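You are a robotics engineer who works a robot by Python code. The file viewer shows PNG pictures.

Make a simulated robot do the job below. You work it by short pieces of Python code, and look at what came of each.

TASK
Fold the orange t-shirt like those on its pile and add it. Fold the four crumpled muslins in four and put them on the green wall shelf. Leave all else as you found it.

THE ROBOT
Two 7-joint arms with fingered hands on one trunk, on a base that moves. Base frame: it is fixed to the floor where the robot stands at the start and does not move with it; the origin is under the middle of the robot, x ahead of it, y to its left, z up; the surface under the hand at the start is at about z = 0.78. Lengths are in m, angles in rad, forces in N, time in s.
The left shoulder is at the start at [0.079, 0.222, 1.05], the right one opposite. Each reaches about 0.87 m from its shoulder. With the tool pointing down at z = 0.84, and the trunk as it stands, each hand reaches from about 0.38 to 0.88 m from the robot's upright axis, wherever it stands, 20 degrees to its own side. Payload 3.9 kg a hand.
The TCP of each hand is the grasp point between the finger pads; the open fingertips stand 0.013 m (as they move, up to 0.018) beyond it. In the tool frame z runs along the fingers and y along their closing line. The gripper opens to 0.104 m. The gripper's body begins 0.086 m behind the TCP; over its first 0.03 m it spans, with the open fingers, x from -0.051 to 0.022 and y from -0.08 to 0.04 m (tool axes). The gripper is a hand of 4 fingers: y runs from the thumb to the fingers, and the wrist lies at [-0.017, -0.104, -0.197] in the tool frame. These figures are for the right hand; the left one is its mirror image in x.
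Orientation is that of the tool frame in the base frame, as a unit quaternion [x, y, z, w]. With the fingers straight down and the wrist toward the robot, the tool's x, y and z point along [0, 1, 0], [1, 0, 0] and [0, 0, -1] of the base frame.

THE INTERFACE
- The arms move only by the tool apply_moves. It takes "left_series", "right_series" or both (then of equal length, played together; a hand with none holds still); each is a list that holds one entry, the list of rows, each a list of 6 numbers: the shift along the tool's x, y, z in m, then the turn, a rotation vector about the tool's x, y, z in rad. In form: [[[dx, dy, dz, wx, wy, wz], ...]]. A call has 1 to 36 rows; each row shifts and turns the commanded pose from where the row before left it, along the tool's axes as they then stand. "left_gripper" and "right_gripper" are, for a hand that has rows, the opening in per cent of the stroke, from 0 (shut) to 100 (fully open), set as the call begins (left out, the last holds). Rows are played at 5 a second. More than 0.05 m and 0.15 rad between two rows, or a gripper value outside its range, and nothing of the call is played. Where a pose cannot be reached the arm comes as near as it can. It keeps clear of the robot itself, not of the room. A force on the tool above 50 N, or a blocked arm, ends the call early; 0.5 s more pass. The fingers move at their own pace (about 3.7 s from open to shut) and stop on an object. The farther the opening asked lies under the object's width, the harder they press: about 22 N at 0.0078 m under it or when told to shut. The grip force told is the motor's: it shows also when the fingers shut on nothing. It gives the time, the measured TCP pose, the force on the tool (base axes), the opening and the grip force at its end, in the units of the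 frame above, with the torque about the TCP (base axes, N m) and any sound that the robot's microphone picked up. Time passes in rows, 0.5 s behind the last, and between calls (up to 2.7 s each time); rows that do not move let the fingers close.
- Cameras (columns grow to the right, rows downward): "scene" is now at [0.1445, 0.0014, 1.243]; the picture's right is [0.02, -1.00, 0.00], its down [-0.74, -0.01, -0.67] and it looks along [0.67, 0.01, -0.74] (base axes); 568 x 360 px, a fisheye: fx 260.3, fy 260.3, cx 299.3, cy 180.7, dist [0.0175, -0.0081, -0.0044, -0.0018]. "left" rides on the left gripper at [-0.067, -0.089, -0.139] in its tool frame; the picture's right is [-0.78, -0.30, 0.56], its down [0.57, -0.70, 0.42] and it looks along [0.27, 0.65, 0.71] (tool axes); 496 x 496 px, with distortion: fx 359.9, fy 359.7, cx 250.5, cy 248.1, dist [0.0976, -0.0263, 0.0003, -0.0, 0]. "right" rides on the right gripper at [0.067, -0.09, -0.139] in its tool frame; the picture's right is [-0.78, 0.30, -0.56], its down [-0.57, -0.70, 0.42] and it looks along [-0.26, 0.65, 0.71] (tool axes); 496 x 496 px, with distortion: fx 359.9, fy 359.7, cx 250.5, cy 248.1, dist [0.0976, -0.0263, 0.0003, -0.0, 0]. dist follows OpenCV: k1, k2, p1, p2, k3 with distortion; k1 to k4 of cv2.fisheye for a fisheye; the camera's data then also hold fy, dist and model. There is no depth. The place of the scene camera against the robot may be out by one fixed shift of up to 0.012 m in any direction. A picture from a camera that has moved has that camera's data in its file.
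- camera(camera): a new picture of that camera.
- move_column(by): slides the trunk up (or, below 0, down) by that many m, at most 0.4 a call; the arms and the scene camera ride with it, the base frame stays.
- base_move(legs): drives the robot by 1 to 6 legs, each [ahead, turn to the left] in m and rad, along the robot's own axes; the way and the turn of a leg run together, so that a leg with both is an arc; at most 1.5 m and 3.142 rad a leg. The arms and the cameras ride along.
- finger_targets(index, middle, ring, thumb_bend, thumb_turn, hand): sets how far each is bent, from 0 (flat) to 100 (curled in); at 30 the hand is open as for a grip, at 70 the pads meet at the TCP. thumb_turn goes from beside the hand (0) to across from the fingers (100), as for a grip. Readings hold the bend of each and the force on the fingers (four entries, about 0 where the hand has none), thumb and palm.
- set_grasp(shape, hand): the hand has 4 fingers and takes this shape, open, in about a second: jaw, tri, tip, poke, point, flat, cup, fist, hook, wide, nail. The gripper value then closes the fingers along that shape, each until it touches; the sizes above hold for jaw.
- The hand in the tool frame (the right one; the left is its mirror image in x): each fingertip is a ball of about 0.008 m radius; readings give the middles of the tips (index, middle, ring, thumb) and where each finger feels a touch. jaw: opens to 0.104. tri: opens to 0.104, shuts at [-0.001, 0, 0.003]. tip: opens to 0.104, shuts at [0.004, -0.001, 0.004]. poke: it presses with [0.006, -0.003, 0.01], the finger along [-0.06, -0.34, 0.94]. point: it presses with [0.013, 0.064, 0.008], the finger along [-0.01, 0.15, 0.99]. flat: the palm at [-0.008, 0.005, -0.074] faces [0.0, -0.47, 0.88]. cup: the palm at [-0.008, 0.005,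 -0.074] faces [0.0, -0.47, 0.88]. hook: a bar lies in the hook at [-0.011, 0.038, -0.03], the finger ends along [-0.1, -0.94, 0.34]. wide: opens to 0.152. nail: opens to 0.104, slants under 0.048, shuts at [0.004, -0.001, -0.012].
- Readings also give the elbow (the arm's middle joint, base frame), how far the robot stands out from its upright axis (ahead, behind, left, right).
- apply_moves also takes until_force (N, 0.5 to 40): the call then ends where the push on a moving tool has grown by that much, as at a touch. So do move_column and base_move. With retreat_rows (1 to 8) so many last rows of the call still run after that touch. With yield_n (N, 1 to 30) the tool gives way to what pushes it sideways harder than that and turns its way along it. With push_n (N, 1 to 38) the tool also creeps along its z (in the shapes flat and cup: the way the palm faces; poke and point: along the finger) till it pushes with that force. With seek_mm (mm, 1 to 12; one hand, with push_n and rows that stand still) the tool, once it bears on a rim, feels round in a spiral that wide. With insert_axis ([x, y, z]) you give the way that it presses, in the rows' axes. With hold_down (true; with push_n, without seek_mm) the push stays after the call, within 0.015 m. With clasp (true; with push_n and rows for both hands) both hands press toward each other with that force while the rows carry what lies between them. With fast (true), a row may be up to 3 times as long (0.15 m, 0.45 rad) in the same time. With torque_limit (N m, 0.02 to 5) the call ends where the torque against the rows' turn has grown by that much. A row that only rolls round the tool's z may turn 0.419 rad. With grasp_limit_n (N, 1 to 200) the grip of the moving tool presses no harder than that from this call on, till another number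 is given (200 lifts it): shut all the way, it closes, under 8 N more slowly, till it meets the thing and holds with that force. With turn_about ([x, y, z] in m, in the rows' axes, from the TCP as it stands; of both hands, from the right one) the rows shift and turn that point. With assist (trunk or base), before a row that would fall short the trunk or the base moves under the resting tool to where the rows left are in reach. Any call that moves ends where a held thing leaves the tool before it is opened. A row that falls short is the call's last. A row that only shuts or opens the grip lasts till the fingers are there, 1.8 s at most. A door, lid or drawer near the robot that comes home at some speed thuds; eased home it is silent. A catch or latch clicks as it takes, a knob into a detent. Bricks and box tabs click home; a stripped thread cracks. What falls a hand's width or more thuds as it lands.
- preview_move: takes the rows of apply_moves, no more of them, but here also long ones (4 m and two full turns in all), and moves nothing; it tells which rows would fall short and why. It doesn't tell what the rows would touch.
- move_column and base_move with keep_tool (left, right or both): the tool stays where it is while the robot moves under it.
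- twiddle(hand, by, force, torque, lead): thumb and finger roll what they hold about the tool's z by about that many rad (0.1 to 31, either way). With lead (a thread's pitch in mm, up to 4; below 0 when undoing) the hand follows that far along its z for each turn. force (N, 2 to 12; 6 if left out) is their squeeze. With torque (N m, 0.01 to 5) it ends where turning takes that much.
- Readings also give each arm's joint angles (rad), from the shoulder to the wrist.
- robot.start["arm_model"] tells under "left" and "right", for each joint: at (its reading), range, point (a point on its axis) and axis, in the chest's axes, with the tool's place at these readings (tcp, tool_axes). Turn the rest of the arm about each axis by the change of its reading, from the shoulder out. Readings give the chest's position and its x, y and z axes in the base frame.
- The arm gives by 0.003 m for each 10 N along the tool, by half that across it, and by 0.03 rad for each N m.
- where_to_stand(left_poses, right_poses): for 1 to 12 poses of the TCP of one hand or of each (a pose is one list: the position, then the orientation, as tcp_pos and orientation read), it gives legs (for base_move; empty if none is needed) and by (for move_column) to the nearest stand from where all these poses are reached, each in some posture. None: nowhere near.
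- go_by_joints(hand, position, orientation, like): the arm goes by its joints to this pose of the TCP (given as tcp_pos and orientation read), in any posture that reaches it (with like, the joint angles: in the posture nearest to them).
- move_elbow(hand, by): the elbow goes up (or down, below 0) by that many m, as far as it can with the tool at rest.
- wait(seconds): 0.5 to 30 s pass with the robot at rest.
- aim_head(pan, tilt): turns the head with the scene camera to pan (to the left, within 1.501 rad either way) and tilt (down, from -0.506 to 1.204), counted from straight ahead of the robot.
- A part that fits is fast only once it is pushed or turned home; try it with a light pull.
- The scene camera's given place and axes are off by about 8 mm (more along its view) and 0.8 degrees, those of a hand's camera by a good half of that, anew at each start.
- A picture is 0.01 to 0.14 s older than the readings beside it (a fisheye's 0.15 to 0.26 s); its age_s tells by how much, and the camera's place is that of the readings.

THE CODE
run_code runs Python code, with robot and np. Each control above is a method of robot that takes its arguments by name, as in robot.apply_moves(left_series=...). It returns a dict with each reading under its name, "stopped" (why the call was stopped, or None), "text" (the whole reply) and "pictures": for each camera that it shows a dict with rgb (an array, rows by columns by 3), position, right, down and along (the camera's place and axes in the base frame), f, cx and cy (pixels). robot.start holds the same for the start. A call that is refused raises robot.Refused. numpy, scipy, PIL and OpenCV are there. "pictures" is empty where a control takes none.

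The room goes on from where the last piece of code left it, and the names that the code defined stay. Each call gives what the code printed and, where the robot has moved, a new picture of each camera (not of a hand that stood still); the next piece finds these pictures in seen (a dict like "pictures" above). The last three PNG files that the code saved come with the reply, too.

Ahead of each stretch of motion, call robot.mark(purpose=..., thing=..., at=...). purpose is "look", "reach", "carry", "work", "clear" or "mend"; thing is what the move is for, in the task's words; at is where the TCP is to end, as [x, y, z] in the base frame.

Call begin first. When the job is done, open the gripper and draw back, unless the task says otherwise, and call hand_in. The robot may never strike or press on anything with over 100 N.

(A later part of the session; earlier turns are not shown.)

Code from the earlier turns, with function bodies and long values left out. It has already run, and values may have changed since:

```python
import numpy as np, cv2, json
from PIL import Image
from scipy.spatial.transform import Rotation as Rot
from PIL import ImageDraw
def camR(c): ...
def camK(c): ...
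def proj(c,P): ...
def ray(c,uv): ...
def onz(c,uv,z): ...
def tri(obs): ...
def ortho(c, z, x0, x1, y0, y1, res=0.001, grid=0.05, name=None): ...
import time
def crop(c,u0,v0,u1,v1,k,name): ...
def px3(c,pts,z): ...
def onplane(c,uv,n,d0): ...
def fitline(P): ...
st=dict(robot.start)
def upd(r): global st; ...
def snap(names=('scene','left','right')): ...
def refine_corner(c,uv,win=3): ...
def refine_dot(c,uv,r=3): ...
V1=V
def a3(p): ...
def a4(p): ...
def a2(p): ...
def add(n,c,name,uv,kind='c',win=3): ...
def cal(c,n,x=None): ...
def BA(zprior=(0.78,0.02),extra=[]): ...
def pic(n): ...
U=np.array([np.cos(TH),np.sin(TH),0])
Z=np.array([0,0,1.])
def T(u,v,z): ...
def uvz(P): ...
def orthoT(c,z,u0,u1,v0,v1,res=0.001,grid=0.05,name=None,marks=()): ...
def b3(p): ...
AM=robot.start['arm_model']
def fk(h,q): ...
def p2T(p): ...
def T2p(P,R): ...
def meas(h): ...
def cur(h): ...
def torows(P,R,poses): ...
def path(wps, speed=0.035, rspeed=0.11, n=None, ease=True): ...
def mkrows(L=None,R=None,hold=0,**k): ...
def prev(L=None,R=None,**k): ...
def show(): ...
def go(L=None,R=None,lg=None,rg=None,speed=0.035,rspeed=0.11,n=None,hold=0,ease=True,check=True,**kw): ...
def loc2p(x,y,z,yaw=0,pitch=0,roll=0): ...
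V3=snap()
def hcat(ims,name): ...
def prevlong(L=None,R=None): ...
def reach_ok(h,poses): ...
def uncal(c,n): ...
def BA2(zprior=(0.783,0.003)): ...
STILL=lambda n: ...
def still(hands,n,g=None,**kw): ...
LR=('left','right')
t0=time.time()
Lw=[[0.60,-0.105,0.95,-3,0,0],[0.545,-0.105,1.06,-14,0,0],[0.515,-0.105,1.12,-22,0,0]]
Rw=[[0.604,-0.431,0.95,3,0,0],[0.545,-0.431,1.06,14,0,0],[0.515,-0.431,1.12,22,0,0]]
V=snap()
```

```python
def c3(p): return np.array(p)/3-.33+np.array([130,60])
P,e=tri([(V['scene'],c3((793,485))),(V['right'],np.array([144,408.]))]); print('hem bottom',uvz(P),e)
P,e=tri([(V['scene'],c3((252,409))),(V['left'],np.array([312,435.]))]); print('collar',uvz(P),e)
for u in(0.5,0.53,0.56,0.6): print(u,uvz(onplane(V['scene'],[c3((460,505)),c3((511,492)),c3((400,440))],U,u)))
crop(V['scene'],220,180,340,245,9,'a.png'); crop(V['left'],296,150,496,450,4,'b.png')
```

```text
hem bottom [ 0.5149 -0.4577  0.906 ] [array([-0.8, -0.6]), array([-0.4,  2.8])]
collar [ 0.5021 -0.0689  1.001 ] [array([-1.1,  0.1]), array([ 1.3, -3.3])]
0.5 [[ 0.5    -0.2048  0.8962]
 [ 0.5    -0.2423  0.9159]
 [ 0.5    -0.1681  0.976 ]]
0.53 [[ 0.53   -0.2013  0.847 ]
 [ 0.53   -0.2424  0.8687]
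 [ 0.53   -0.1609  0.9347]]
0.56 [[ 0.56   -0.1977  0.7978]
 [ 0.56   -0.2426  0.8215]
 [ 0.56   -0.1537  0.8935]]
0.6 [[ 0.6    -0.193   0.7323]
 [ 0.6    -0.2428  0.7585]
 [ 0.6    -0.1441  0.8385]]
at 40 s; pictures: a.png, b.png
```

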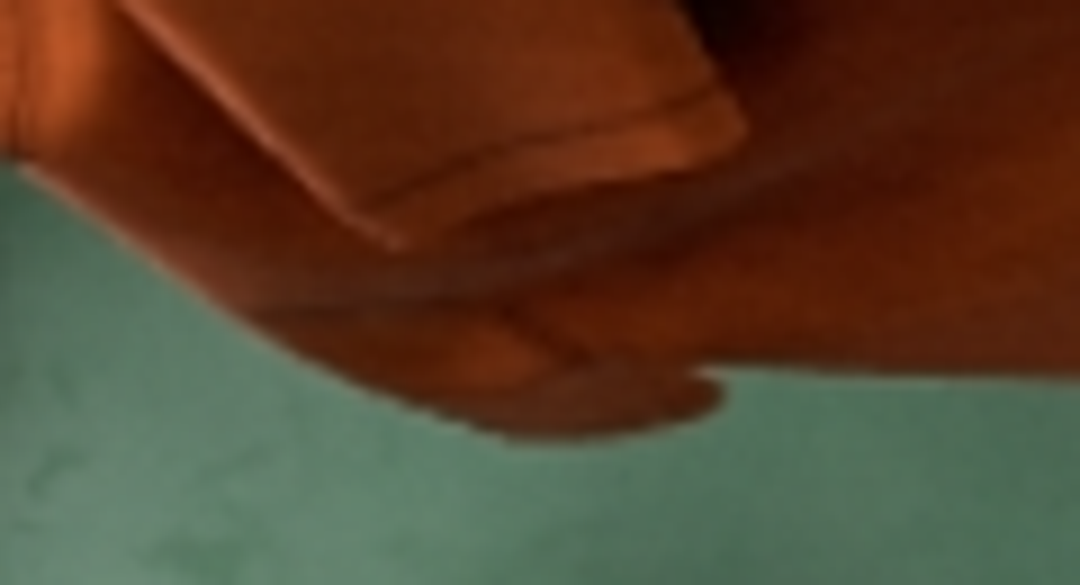

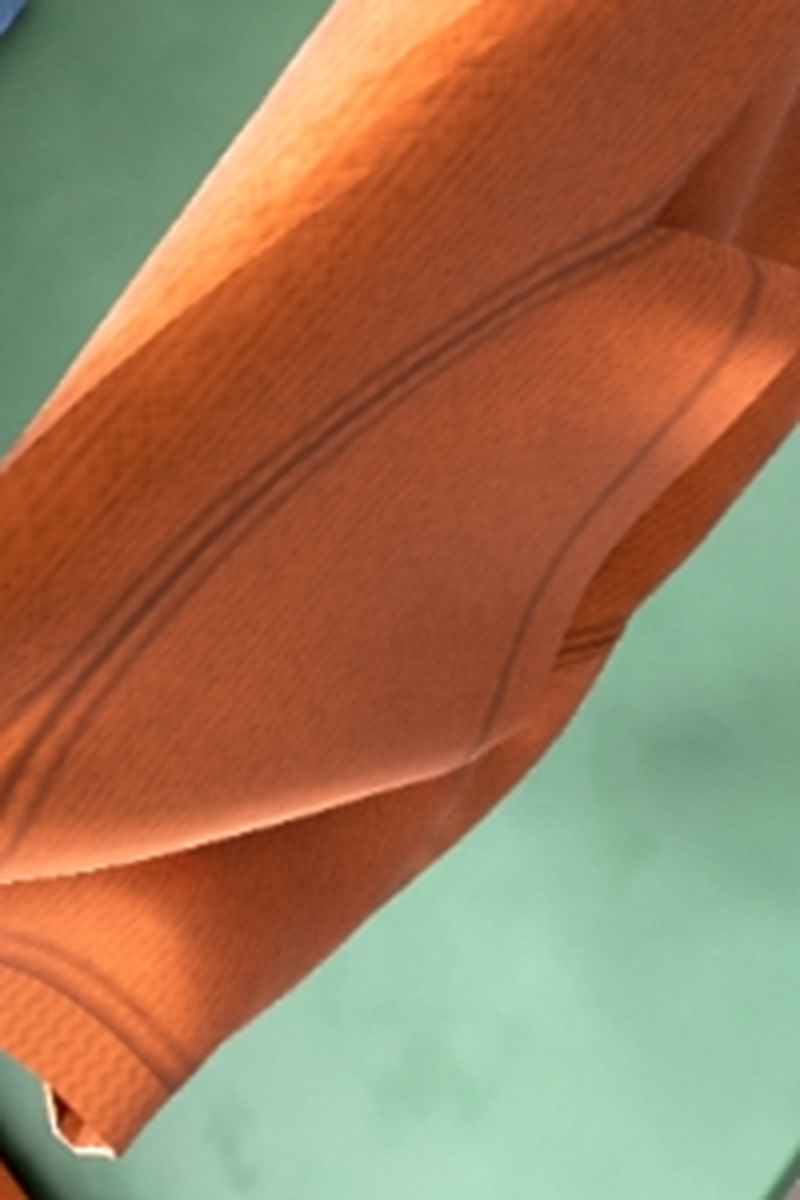

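```python
def chestT(s=None):
    s=s or st; return np.array(s['chest position']),np.array(s['chest axes']).T
def armpts(h,q,s=None):
    p,R,pts,ax=fk(h,q); c,Rc=chestT(s); return c+Rc@p,Rc@R,c+pts@Rc.T,ax@Rc.T
def drawarm(c,s,name,k=2):
    I=Image.fromarray(c['rgb']).resize((568*k,360*k),Image.LANCZOS); d=ImageDraw.Draw(I)
    for h in LR:
        p,R,pts,ax=armpts(h,s[h+'_joint angles'],s)
        for P,rad,col in caps(h,p,R,pts,ax):
            q=(proj(c,P)+.5)*k; rr=np.arcsin(min(1,rad/np.linalg.norm(P-c['position'])))*260*k
            d.ellipse([q[0]-rr,q[1]-rr,q[0]+rr,q[1]+rr],outline=col)
    return I
def caps(h,p,R,pts,ax):
    sg=1 if h=='right' else -1
    o=[]
    for t in(-0.03,0,0.04,0.08): o.append((pts[5]+sg*t*ax[5],0.042,(0,255,255)))
    for t in(0.25,0.5,0.75): o.append((pts[3]+(pts[5]-pts[3])*t,0.04,(255,255,0)))
    o.append((pts[3],0.06,(255,255,0)))
    o.append((pts[6],0.04,(255,0,255)))
    for x,y,z,r in[(-0.03,0.02,-0.1,0.025),(0.0,0.02,-0.1,0.025),(-0.015,-0.04,-0.11,0.04),(0.067,-0.09,-0.145,0.02),(-0.03,0.02,-0.05,0.012),(0.01,0.02,-0.05,0.012)]:
        o.append((p+R@np.array([sg*x,y,z]),r,(0,255,0)))
    return o
I1=drawarm(V['scene'],V['st'],None);I2=drawarm(V3['scene'],V3['st'],None)
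I1.save('a.png');I2.save('b.png')
# shelf again from this stand
print(uvz(onz(V3['scene'],[(321,46),(363,36),(501,128),(510,101)],1.148)))
for nm,p1,p3 in[('FR',a4((1340,142)),(501.5,127.5)),('FL',(292,38.5),(321,46.5))]:
    P,e=tri([(V1['scene'],np.array(p1,float)),(V3['scene'],np.array(p3,float))]);print(nm,uvz(P),e)
print(uvz(onz(V['right'],[(394,19)],1.148)))
```

```text
[[ 0.9268 -0.2924  1.148 ]
 [ 1.0684 -0.441   1.148 ]
 [ 0.5774 -0.6656  1.148 ]
 [ 0.7248 -0.8125  1.148 ]]
FR [ 0.5642 -0.6569  1.1503] [array([-0.7, -2.2]), array([0.2, 3.1])]
FL [ 0.857  -0.2882  1.162 ] [array([-0.4, -2.4]), array([0.1, 2.8])]
[[ 0.9394 -0.2818  1.148 ]]
at 40 s; pictures: a.png, b.png
```

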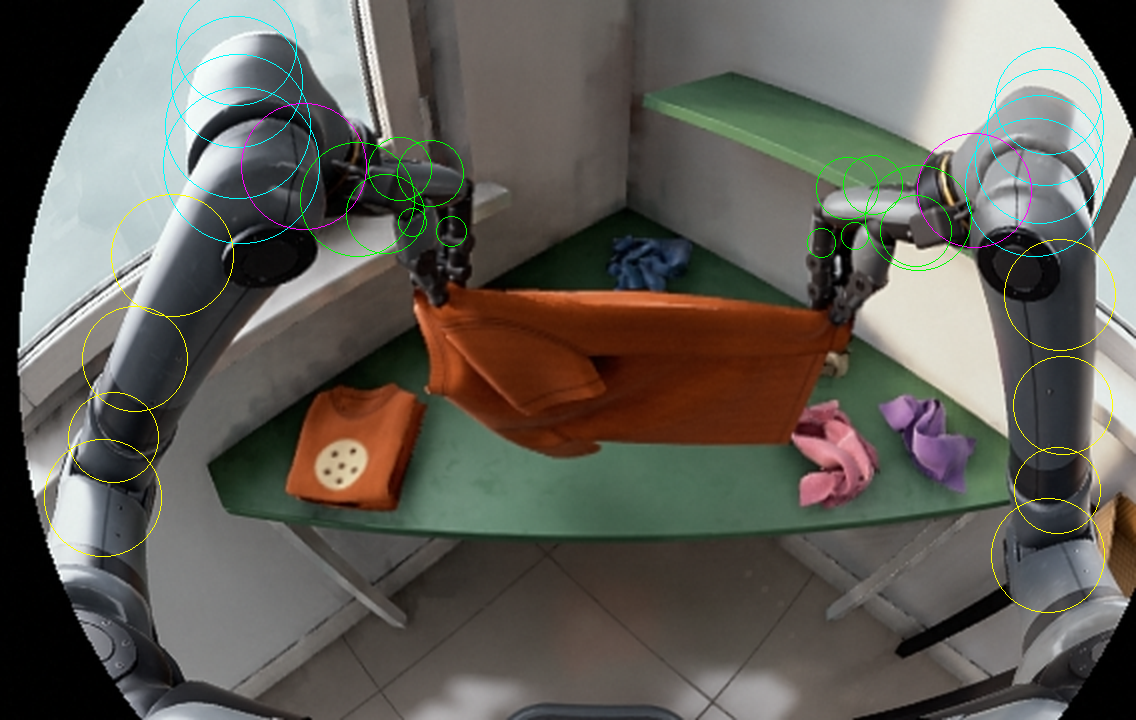

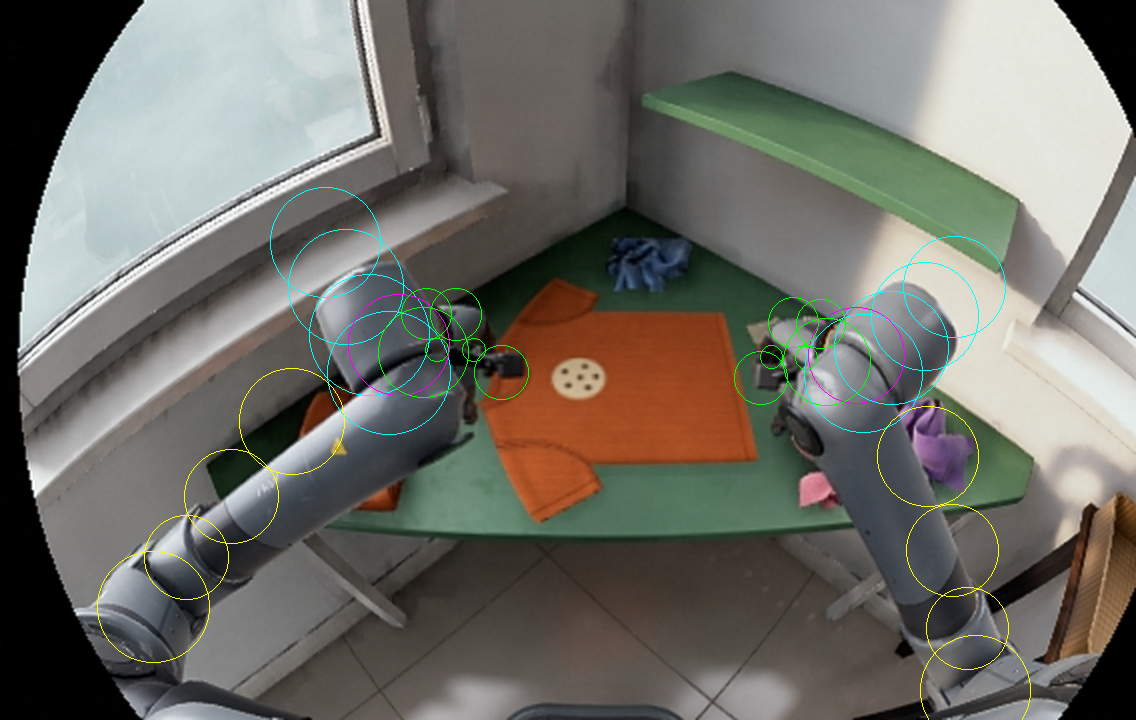

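```python
def caps(h,p,R,pts,ax):
    sg=1 if h=='right' else -1
    o=[]
    for t in(-0.045,0,0.045): o.append((pts[5]+sg*t*ax[5],0.04,'wrist'))
    for t in(0.25,0.5,0.75): o.append((pts[3]+(pts[5]-pts[3])*t,0.04,'forearm'))
    o.append((pts[3],0.065,'elbow'))
    o.append((pts[6],0.035,'j7'))
    for x,y,z,r,nm in[(-0.03,0.02,-0.1,0.022,'knuckle'),(0.003,0.02,-0.1,0.022,'knuckle'),(-0.015,-0.04,-0.11,0.038,'palm'),(0.067,-0.09,-0.148,0.02,'cam'),(-0.035,0.03,-0.05,0.013,'finger'),(0.01,0.03,-0.05,0.013,'finger'),(0,-0.045,-0.05,0.018,'thumb')]:
        o.append((p+R@np.array([sg*x,y,z]),r,nm))
    return o
S2_=np.sqrt(.5)
def ab(Q): # a: depth toward the back wall, b: depth toward the left wall
    return (Q[0]-Q[1])*S2_,(Q[0]+Q[1])*S2_
A_SH,B_SH0,B_SH1=(0.93+0.29)*S2_,(0.57-0.662)*S2_,(0.935-0.285)*S2_
A_W=(1.195+0.30)*S2_+0.01; B_W=(1.195-0.295)*S2_
def boxd(p,lo,hi):
    p=np.array(p);d=np.maximum(np.maximum(np.array(lo)-p,p-np.array(hi)),0)
    return np.linalg.norm(d) if d.any() else -np.min(np.minimum(p-lo,np.array(hi)-p))
def roomd(P):
    Q=uvz(P);a,b=ab(Q);z=Q[2]
    d={'shelf':boxd((a,b,z),(A_SH,B_SH0,1.128),(2,B_SH1,1.15)),'backwall':A_W-a,'leftwall':(B_W-b) if (z<0.97 or a>0.70) else B_W+0.06-b,
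       'lsill':boxd((a,b,z),(-2,B_W-0.055,0.935),(0.74,2,0.975)),'rsill':boxd((a,b,z),(A_W-0.06,-2,0.94),(2,-0.11,0.985)),
       'bracket':min(boxd((a,b,z),(A_W-0.12,bb-0.012,1.03),(2,bb+0.012,1.13)) for bb in(B_SH0+0.06,B_SH1-0.07))}
    d['table']=boxd((Q[0],Q[1],z),(0.447,-0.98,0.75),(2,0.38,0.78))
    return d
def ik(h,q,P,R,s=None,it=30):
    q=np.array(q,float);rg=np.array(AM[h]['range'])
    for _ in range(it):
        p,Rr,pts,ax=armpts(h,q,s)
        e=np.r_[P-p,Rot.from_matrix(R@Rr.T).as_rotvec()*0.3]
        if np.linalg.norm(e)<2e-4: break
        J=np.array([np.r_[np.cross(ax[i],p-pts[i]),ax[i]*0.3] for i in range(7)]).T
        for _2 in range(3):
            dq=J.T@np.linalg.solve(J@J.T+1e-4*np.eye(6),e)
            bad=((q>=rg[:,1]-0.01)&(dq>0))|((q<=rg[:,0]+0.01)&(dq<0))
            if not bad.any(): break
            J[:,bad]=0
        q=np.clip(q+dq*min(1,0.3/max(np.abs(dq).max(),1e-9)),rg[:,0]+0.01,rg[:,1]-0.01)
    return q,np.linalg.norm(e)
def clear(h,poses,s=None,q=None,verbose=True,lim=0.06):
    s=s or st; q=s[h+'_joint angles'] if q is None else q; best={}; worst=0
    for i,p in enumerate(poses):
        q,e=ik(h,q,*p2T(p),s); worst=max(worst,e)
        for P,r,nm in caps(h,*armpts(h,q,s)):
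            for k,d in roomd(P).items():
                if k=='table' and nm in('finger','thumb'): d+=0.02
                if d-r<best.get(k,(9,))[0]: best[k]=(round(float(d-r),3),nm,i)
    if verbose: print(h,'ikerr %.3f'%worst,{k:v for k,v in best.items() if v[0]<lim})
    return q,min(v[0] for v in best.values())
def shifted(du=0,dz=0):
    s=dict(st); c,Rc=chestT(); s['chest position']=c+Rc[:,0]*du+Z*dz; return s
print(uvz(onz(V3['scene'],[(313.5,104),(104,232),(516,229),(110,255)],0.78)),A_W,B_W, [np.round(ab(uvz(x)),3) for x in onz(V3['scene'],[(313.5,104),(104,232),(516,229)],0.78)])
seq=[(0.475,1.12,22,0),(0.50,1.09,18,0),(0.57,1.04,10,0),(0.66,0.965,3,2),(0.75,0.88,0,6),(0.825,0.803,0,10)]
Lw=[[u,-0.108,z,-y,p,0] for u,z,y,p in seq];Rw=[[u,-0.434,z,y,p,0] for u,z,y,p in seq]
o=path({'left':Lw,'right':Rw},speed=0.02)
for h in LR: clear(h,o[h],shifted(-0.04))
```

```text
[[ 1.208  -0.2942  0.78  ]
 [ 0.5086  0.3815  0.78  ]
 [ 0.5405 -0.9962  0.78  ]
 [ 0.4343  0.3179  0.78  ]] 1.0671246378738888 0.636396103067893 [array([1.062, 0.646]), array([0.09 , 0.629]), array([ 1.087, -0.322])]
left ikerr 0.000 {'lsill': (0.038, 'knuckle', 25)}
right ikerr 0.000 {'shelf': (0.036, 'wrist', 18)}
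at 40 s; pictures: none, as the robot has not moved
```

```python
robot.mark(purpose='work',thing='orange t-shirt',at=list(T(0.825,-0.108,0.803)))
t0=time.time()
upd(robot.base_move(legs=[[-0.04,0]])); show()
prev(Lw[1:],Rw[1:],speed=0.022)
go(Lw[1:],Rw[1:],speed=0.022); show(); print(time.time()-t0)
V=snap(); orthoT(V['scene'],0.785,0.42,1.0,-0.7,0.1,0.0008,0.05,'a.png')
```

```text
left [  0.4746  -0.1061   1.1193 -22.0853   0.0779   0.2441] F [0.4, -2.0, -0.2] open 0.0 grip 22.0 ff [0.0, 0.0, 0.1, 0.0, 0.1, 0.1] elb [0.259 0.187 1.088] q [0.639, 0.949, -0.223, 2.505, 1.093, -1.785, 0.784]
right [ 0.4751 -0.4317  1.1197 21.728  -0.3022  0.1171] F [-0.9, 1.9, -0.5] open 0.0 grip 21.8 ff [0.0, 0.0, 0.1, 0.0, 0.0, 0.0] elb [ 0.253 -0.65   1.034] q [0.524, 0.744, -0.03, 2.487, 1.009, -1.967, 0.581]
clock 41.2 chest [0.1023, -0.2258, 1.1973] base [0.0989, -0.2255, 0.367]
24 rows: ['every row is in reach']
left [ 0.8243 -0.1086  0.8042 -0.1742 10.2196 -0.0296] F [0.0, -0.7, 0.3] open 0.0 grip 21.6 ff [0.1, 0.1, 0.1, 0.1, 0.0, 0.1] elb [ 0.355 -0.022  1.063] q [1.007, 0.253, -0.932, 0.569, 0.421, -0.572, 0.819]
right [ 0.8239 -0.4334  0.8046  0.1151  9.9549  0.3231] F [-0.2, 0.2, 1.9] open 0.0 grip 21.9 ff [0.0, 0.0, 0.1, 0.0, 0.0, 0.1] elb [ 0.348 -0.493  1.053] q [0.937, 0.297, -0.724, 0.623, 0.393, -0.593, 0.637]
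clock 46.7 chest [0.1012, -0.2265, 1.1978] base [0.099, -0.2255, 0.367]
35.73448467254639
at 47 s; pictures: scene, right, left, a.png
```

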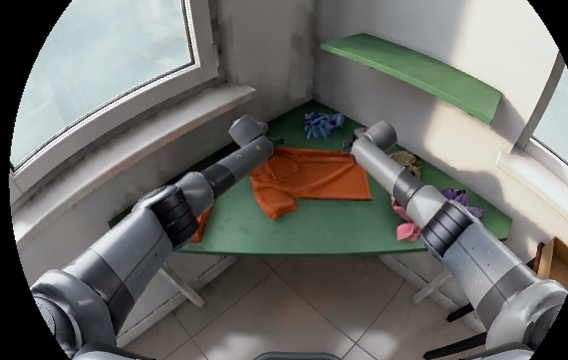

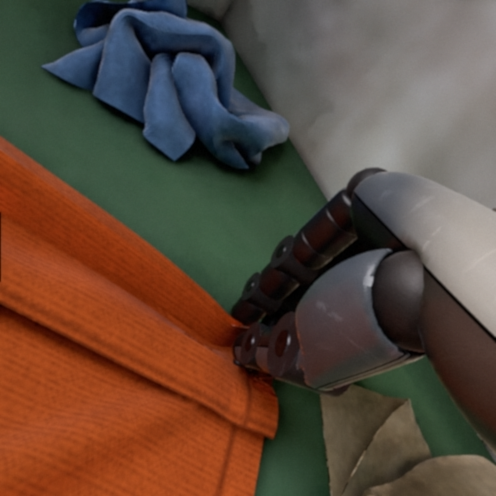

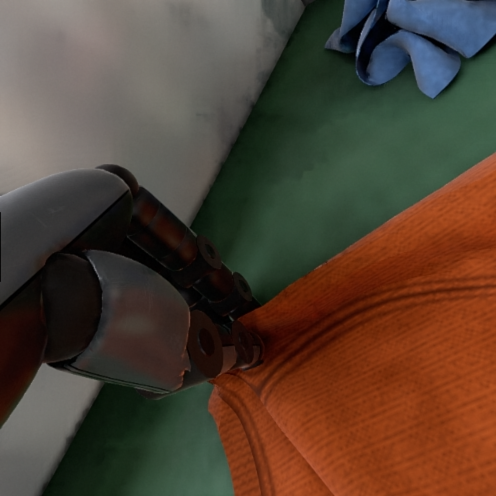

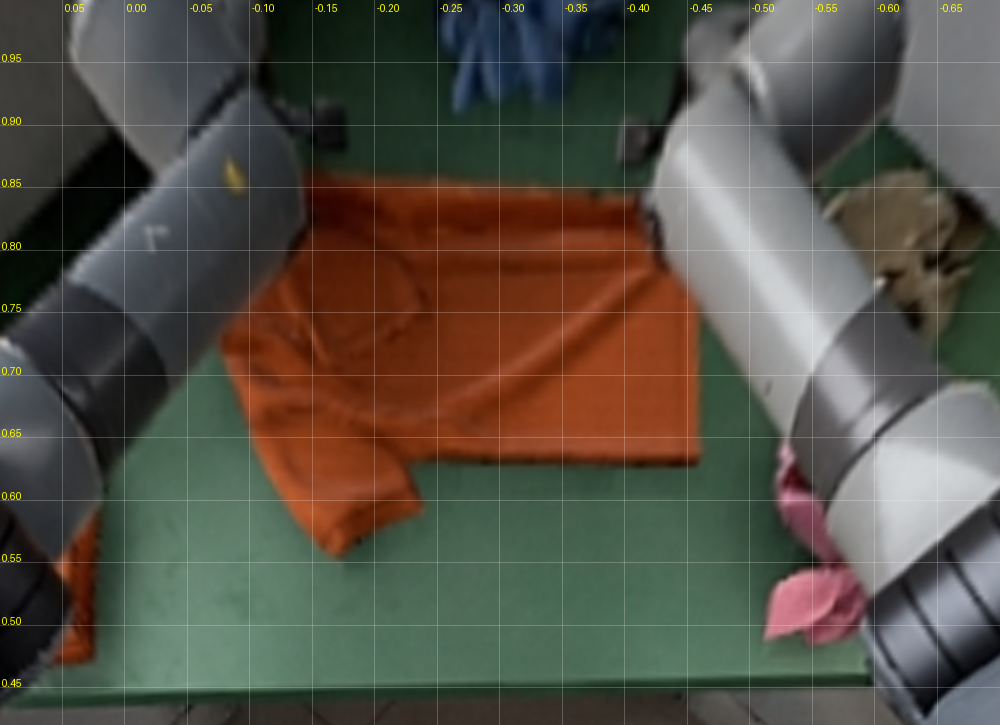

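```python
robot.mark(purpose='clear',thing='orange t-shirt',at=list(T(0.60,-0.13,0.93)))
t0=time.time()
go([[0.836,-0.108,0.805,0,10,0]],[[0.836,-0.434,0.805,0,10,0]],lg=35,rg=35,n=6,ease=False)
Lw=[[0.828,-0.108,0.85,0,10,0],[0.72,-0.10,0.90,0,5,0],[0.56,-0.09,0.93,0,0,0]];Rw=[[0.828,-0.434,0.85,0,10,0],[0.72,-0.43,0.875,0,5,0],[0.56,-0.45,0.92,0,0,0]]
o=prev(Lw,Rw)
for h in LR: clear(h,o[h])
go(Lw,Rw,lg=45,rg=45); show(); print(time.time()-t0)
V=snap()
def views(V,u0=0.45,u1=0.95,v0=-0.55,v1=0.0,z=0.785,res=0.0008,marks=()):
    orthoT(V['scene'],z,u0,u1,v0,v1,res,0.05,'a.png',marks)
    hcat([orthoT(V[h],z,u0,u1,v0,v1,res,0.05,None,marks) for h in LR],'b.png')
views(V)
```

```text
12 rows: ['every row is in reach']
left ikerr 0.000 {'lsill': (0.025, 'knuckle', 0)}
right ikerr 0.000 {'shelf': (0.037, 'wrist', 3)}
left [ 0.561  -0.0907  0.9309  0.3093 -0.0649  0.0944] F [0.4, 0.0, 0.1] open 0.0464 grip 0.1 ff [0.0, 0.0, 0.0, 0.0, 0.0, 0.0] elb [0.244 0.203 1.099] q [0.646, 1.084, -0.895, 2.211, 0.559, -1.337, 1.216]
right [ 0.5603 -0.4505  0.918   0.3092 -0.0294 -0.1593] F [0.1, -0.2, 0.1] open 0.0454 grip 0.1 ff [0.1, 0.0, 0.0, 0.0, 0.0, 0.0] elb [ 0.187 -0.658  0.998] q [0.271, 0.775, -0.468, 2.168, 0.398, -1.449, 0.799]
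clock 51.5 chest [0.1016, -0.2263, 1.1977] base [0.099, -0.2255, 0.367]
12.691797018051147
at 52 s; pictures: scene, right, left, a.png, b.png
```

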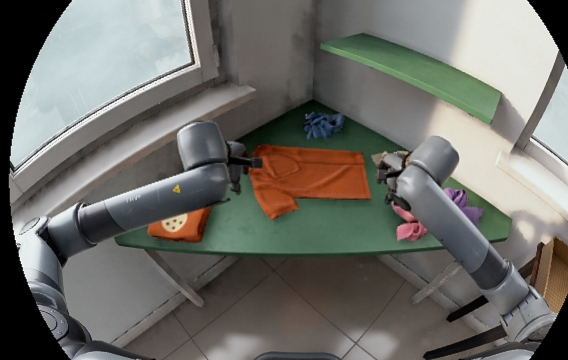

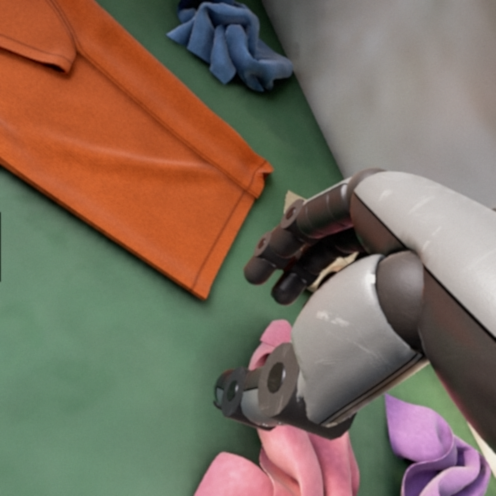

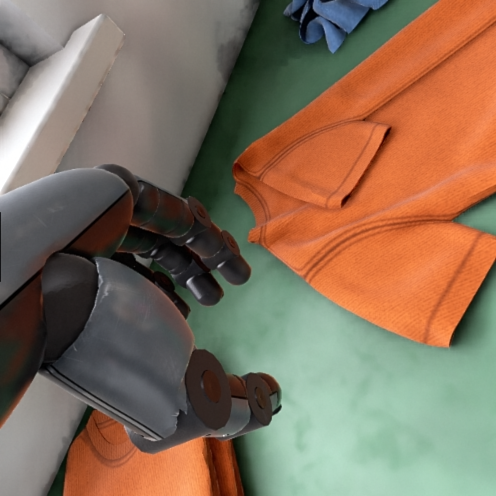

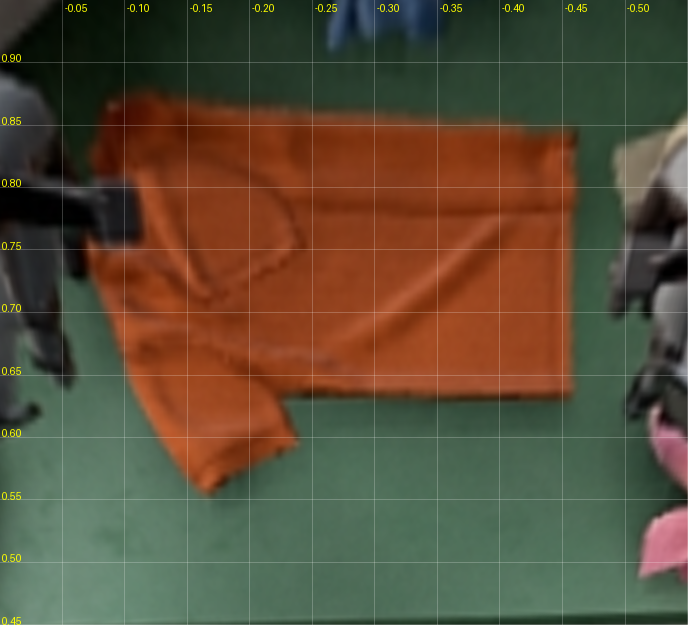

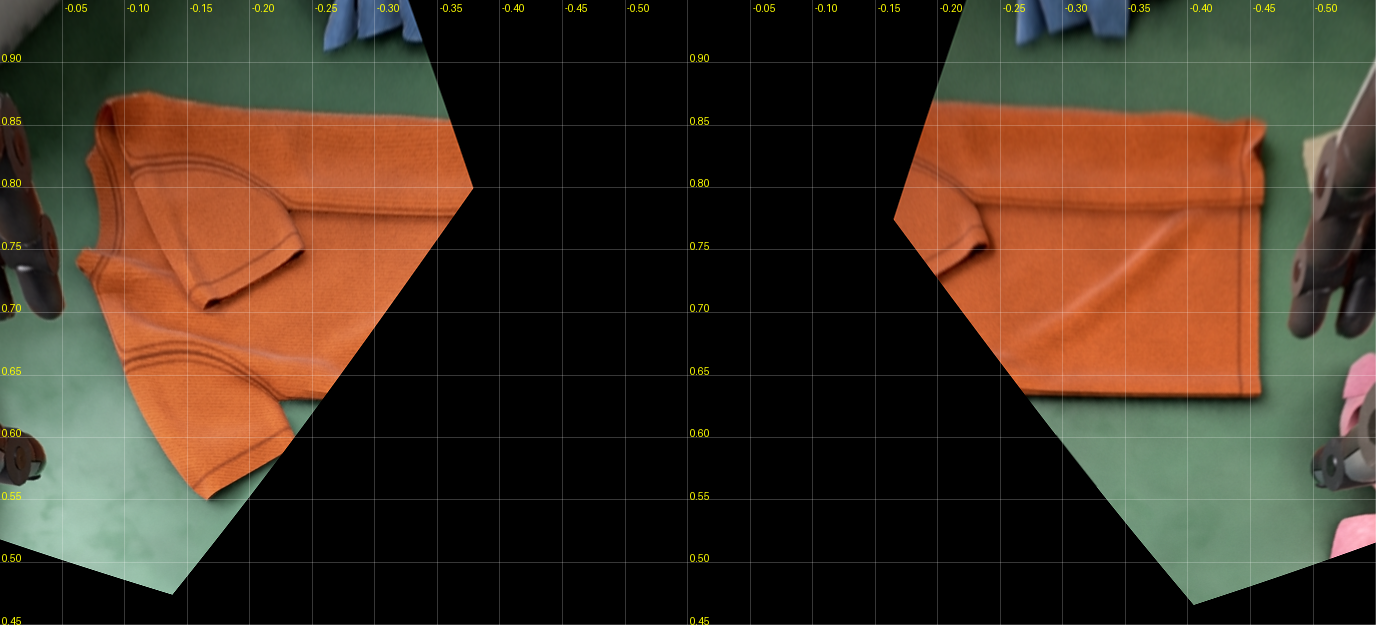

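```python
robot.mark(purpose='reach',thing='orange t-shirt',at=list(T(0.581,-0.169,0.795)))
t0=time.time()
go([[0.577,-0.16,0.85,0,0,0],[0.581,-0.169,0.803,0,0,0]],[[0.64,-0.435,0.85,0,0,0],[0.657,-0.433,0.803,0,0,0]],lg=28,rg=26)
still(LR,6,push_n=7); show()
V=snap(); 
def tipsview(V,hands=LR,name='a.png'):
    hcat([Image.fromarray(V[h]['rgb'][150:480,100:400]).resize((600,660),Image.LANCZOS) for h in hands],name)
tipsview(V); print(time.time()-t0)
```

```text
left [ 0.5799 -0.1698  0.7943 -0.0096 -0.0942 -0.0652] F [0.1, 0.3, 8.2] open 0.0278 grip 0.0 ff [0.0, 0.0, 0.0, 0.1, 0.0, 0.0] elb [0.272 0.127 1.027] q [0.646, 0.724, -1.155, 1.812, 0.253, -1.194, 1.323]
right [ 0.6574 -0.4329  0.7969 -0.0112  0.6307  0.2972] F [0.4, -0.7, 6.9] open 0.0267 grip 0.1 ff [0.0, 0.1, 0.1, 0.0, 0.0, 0.0] elb [ 0.237 -0.6    0.982] q [0.44, 0.569, -0.644, 1.573, 0.283, -1.084, 0.768]
clock 55.1 chest [0.0995, -0.2271, 1.197] base [0.099, -0.2255, 0.367]
10.23714542388916
at 55 s; pictures: scene, right, left, a.png
```

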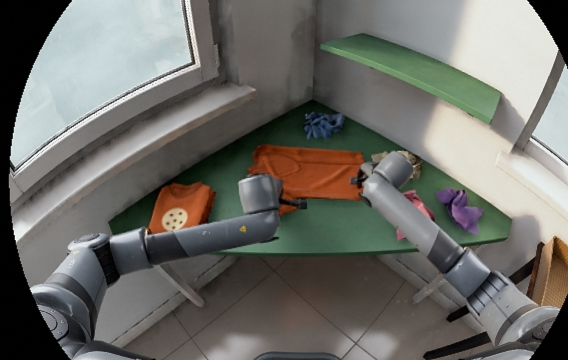

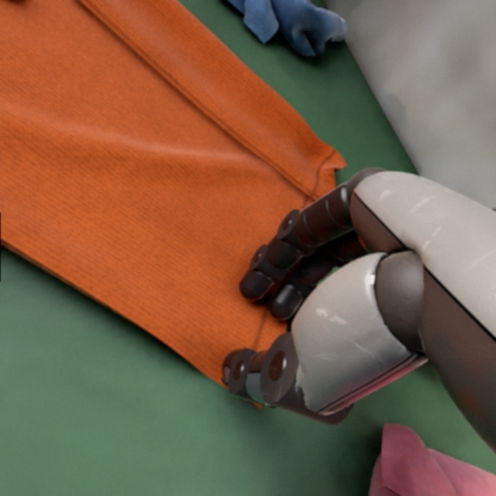

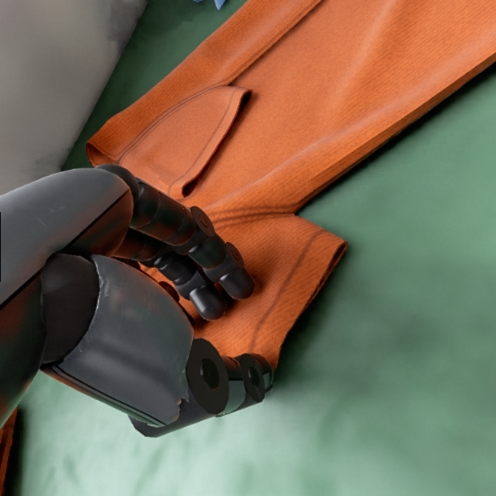

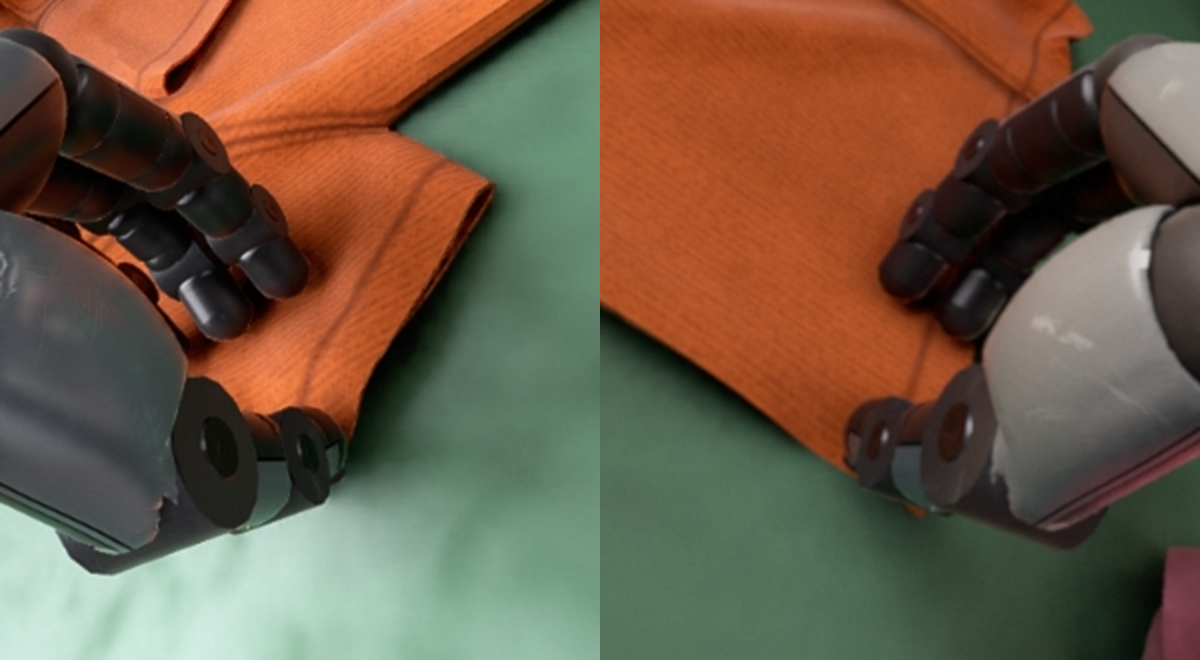

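```python
robot.mark(purpose='work',thing='orange t-shirt',at=list(T(0.581,-0.169,0.795)))
t0=time.time()
still(LR,7,g=0,push_n=7); show()
V=snap(); views(V); tipsview(V,name='c.png'); print(time.time()-t0,st['left_fingertips'],st['right_fingertips'])
```

```text
left [ 0.5798 -0.1697  0.7947 -0.0095  0.0652 -0.0942] F [-1.1, -0.4, 7.2] open 0.0 grip 22.6 ff [0.0, 0.0, 0.1, 0.0, 0.0, 0.0] elb [0.272 0.127 1.027] q [0.648, 0.724, -1.155, 1.813, 0.253, -1.196, 1.323]
right [ 0.6573 -0.4324  0.7973 -0.0109  0.4712  0.3262] F [0.2, 0.1, 6.9] open 0.0 grip 21.8 ff [0.1, 0.0, 0.1, 0.0, 0.0, 0.0] elb [ 0.237 -0.6    0.982] q [0.442, 0.571, -0.642, 1.574, 0.286, -1.086, 0.766]
clock 58.1 chest [0.0994, -0.2269, 1.197] base [0.099, -0.2255, 0.367]
17.14549493789673 [[-0.0069, 0.003, 0.0041], [0.0111, 0.0044, 0.0051], [0.029, 0.0, -0.0001], [0.0018, -0.0094, 0.0042]] [[0.0075, 0.0061, 0.0045], [-0.0109, 0.0051, 0.0034], [-0.0291, -0.0001, 0.0009], [-0.0009, -0.0085, 0.004]]
at 58 s; pictures: scene, right, left, a.png, b.png, c.png
```

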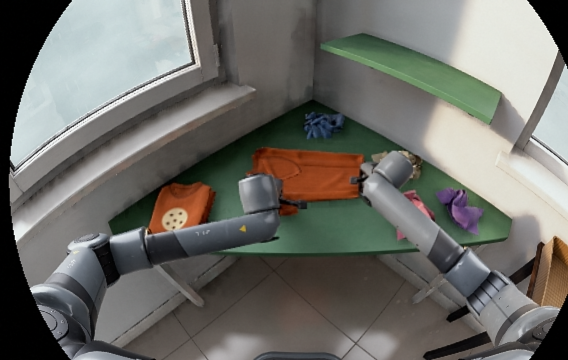

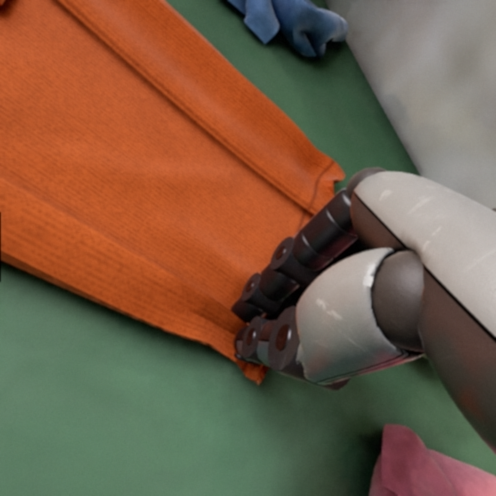

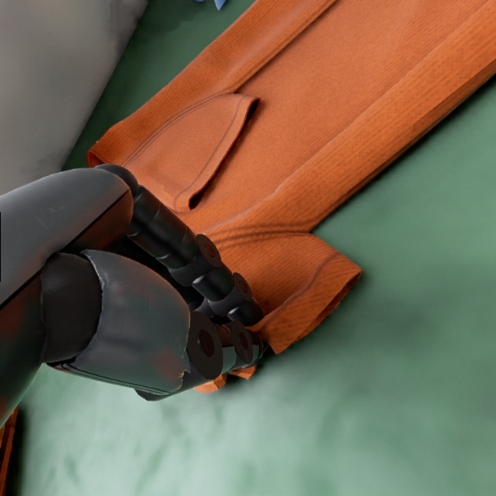

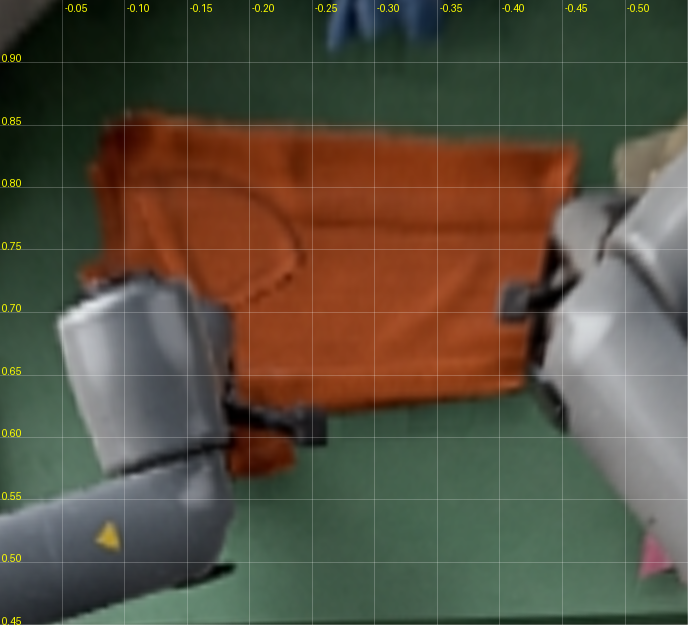

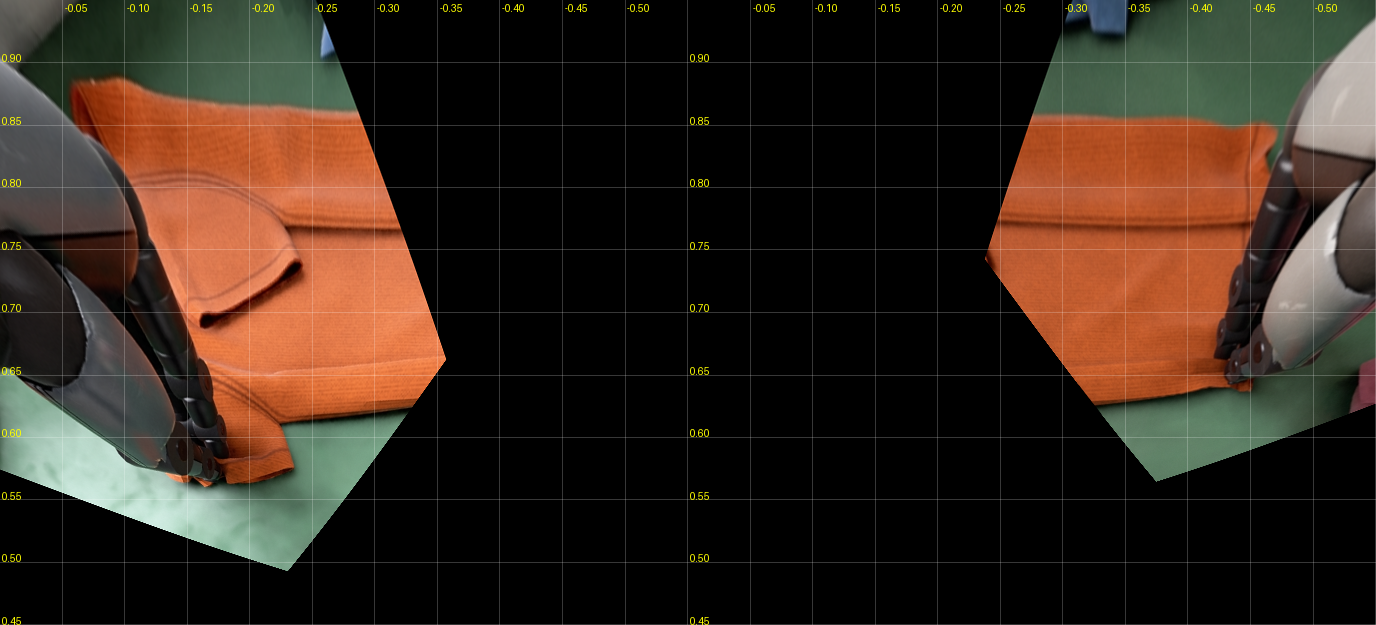

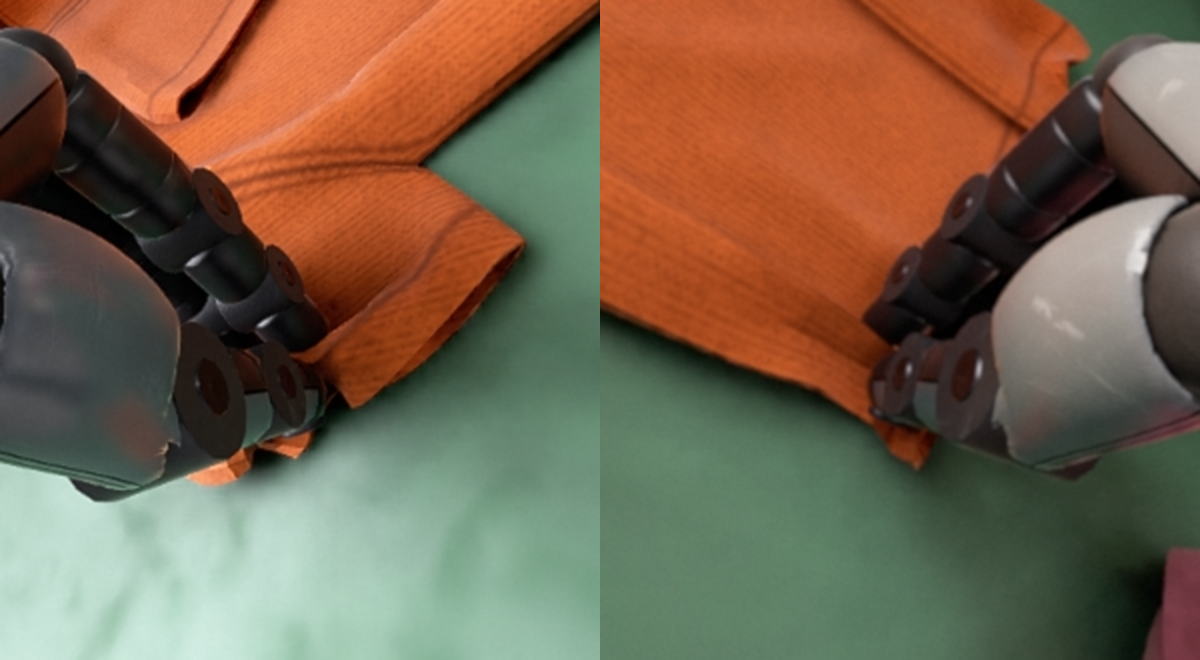

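```python
robot.mark(purpose='work',thing='orange t-shirt',at=list(T(0.765,-0.17,0.818)))
t0=time.time()
Lw=[[0.597,-0.17,0.838,0,0,0],[0.635,-0.17,0.868,0,0,0],[0.68,-0.17,0.875,0,-3,0],[0.73,-0.17,0.857,0,-6,0],[0.767,-0.17,0.822,0,-8,0]]
Rw=[[0.659,-0.433,0.815,0,0,0],[0.666,-0.433,0.824,0,-2,0],[0.678,-0.433,0.828,0,-5,0],[0.692,-0.433,0.825,0,-9,0],[0.703,-0.433,0.818,0,-12,0]]
o=prev(Lw,Rw,speed=0.018)
for h in LR: clear(h,o[h])
go(Lw,Rw,speed=0.018); show()
V=snap(); views(V,z=0.795); print(time.time()-t0)
```

```text
16 rows: ['every row is in reach']
left ikerr 0.000 {}
right ikerr 0.000 {'shelf': (0.058, 'wrist', 14)}
left [ 0.7666 -0.1698  0.8172 -0.2979 -7.9839  0.0312] F [0.0, -0.2, 0.2] open 0.0 grip 21.5 ff [0.0, 0.0, 0.0, 0.1, 0.0, 0.1] elb [ 0.369 -0.028  1.091] q [1.121, 0.271, -1.082, 0.726, 0.805, -0.958, 0.759]
right [  0.7034  -0.4336   0.8124  -0.1865 -12.1893  -0.3606] F [0.0, 0.3, -0.2] open 0.0 grip 21.6 ff [0.0, 0.0, 0.0, 0.0, 0.1, 0.0] elb [ 0.31  -0.559  1.024] q [0.735, 0.475, -0.642, 1.218, 0.555, -1.234, 0.592]
clock 61.9 chest [0.1014, -0.2264, 1.1984] base [0.099, -0.2255, 0.367]
26.04176950454712
at 62 s; pictures: scene, right, left, a.png, b.png
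```

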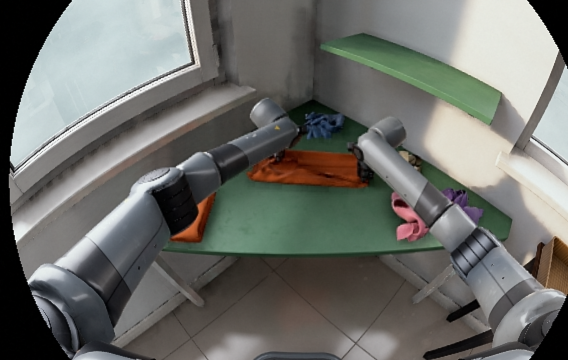

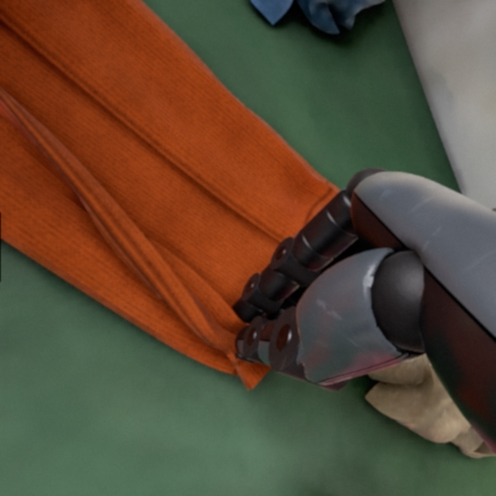

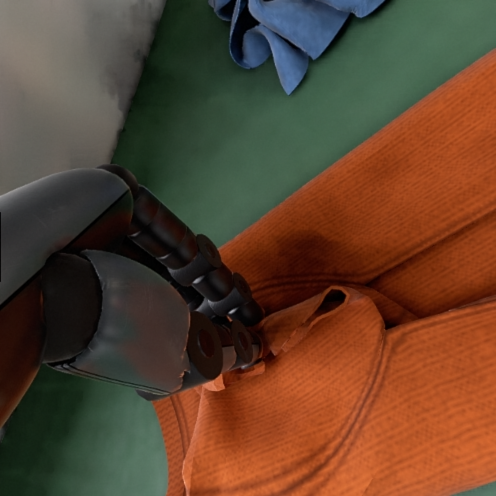

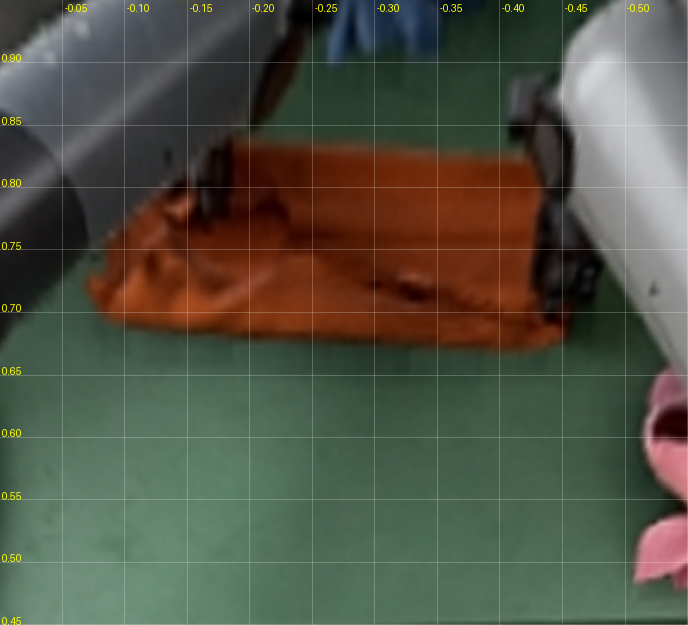

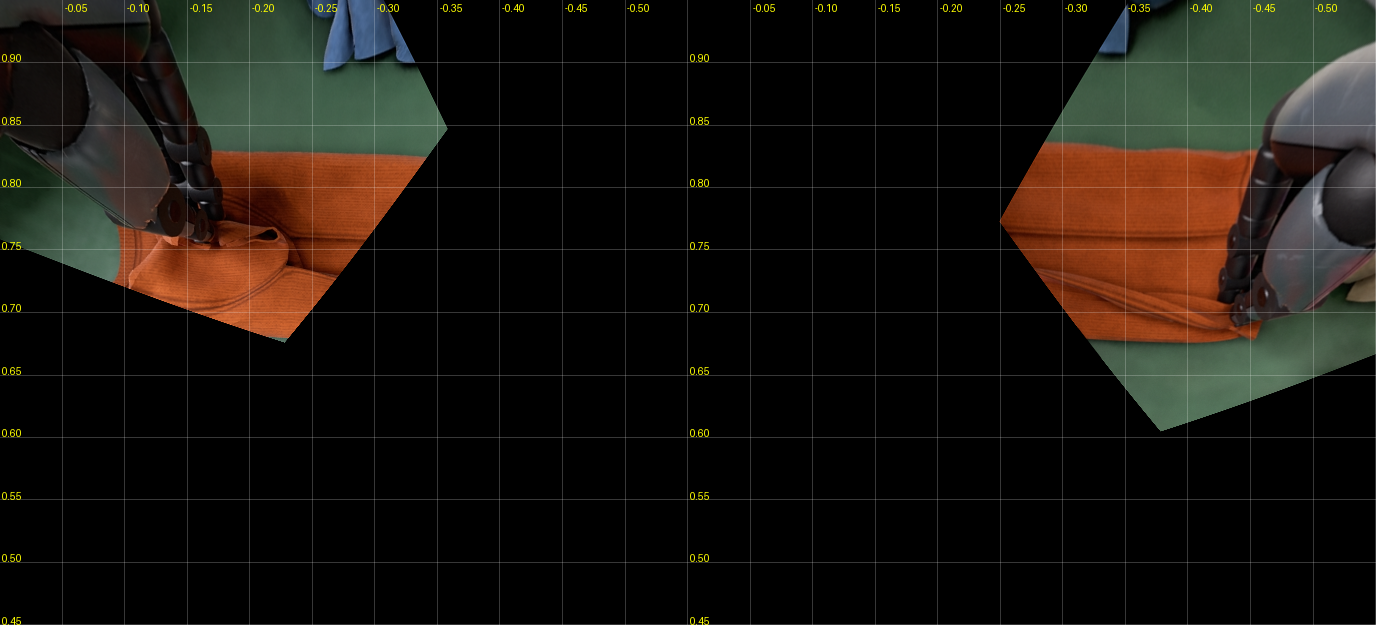

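```python
t0=time.time()
go([[0.745,-0.17,0.816,0,-8,0]],[[0.697,-0.4335,0.811,0,-12,0]],n=4)
robot.mark(purpose='clear',thing='orange t-shirt',at=list(T(0.79,-0.17,0.87)))
Lw=[[0.757,-0.17,0.816,0,-6,0],[0.785,-0.17,0.816,0,-2,0],[0.795,-0.165,0.85,0,3,0]]
Rw=[[0.709,-0.4335,0.811,0,-10,0],[0.735,-0.4335,0.811,0,-5,0],[0.745,-0.435,0.845,0,0,0]]
prev(Lw,Rw,n=14)
go(Lw,Rw,lg=35,rg=35,n=14,ease=False)
Lw=[[0.72,-0.10,0.90,0,0,0],[0.64,-0.06,0.93,0,0,0]];Rw=[[0.70,-0.44,0.875,0,0,0],[0.63,-0.47,0.90,0,0,0]]
o=prev(Lw,Rw)
for h in LR: clear(h,o[h])
go(Lw,Rw); show()
V=snap(); views(V,z=0.795); print(time.time()-t0)
```

```text
14 rows: ['every row is in reach']
8 rows: ['every row is in reach']
left ikerr 0.000 {}
right ikerr 0.000 {'shelf': (0.043, 'wrist', 2)}
left [ 0.6391 -0.0593  0.929  -0.1039  0.1883  0.1306] F [0.0, 0.1, -0.4] open 0.0367 grip 0.0 ff [0.0, 0.0, 0.0, 0.1, 0.0, 0.0] elb [0.27  0.188 1.108] q [0.757, 1.033, -0.906, 1.927, 0.663, -1.201, 1.058]
right [ 0.6301 -0.4699  0.9007 -0.2632 -0.      0.    ] F [0.2, -0.3, 0.1] open 0.0367 grip 0.1 ff [0.0, 0.1, 0.0, 0.0, 0.1, 0.0] elb [ 0.225 -0.64   1.005] q [0.41, 0.719, -0.478, 1.883, 0.442, -1.333, 0.709]
clock 71.3 chest [0.1014, -0.2266, 1.1981] base [0.099, -0.2255, 0.367]
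36.93753170967102
at 71 s; pictures: scene, right, left, a.png, b.png
```

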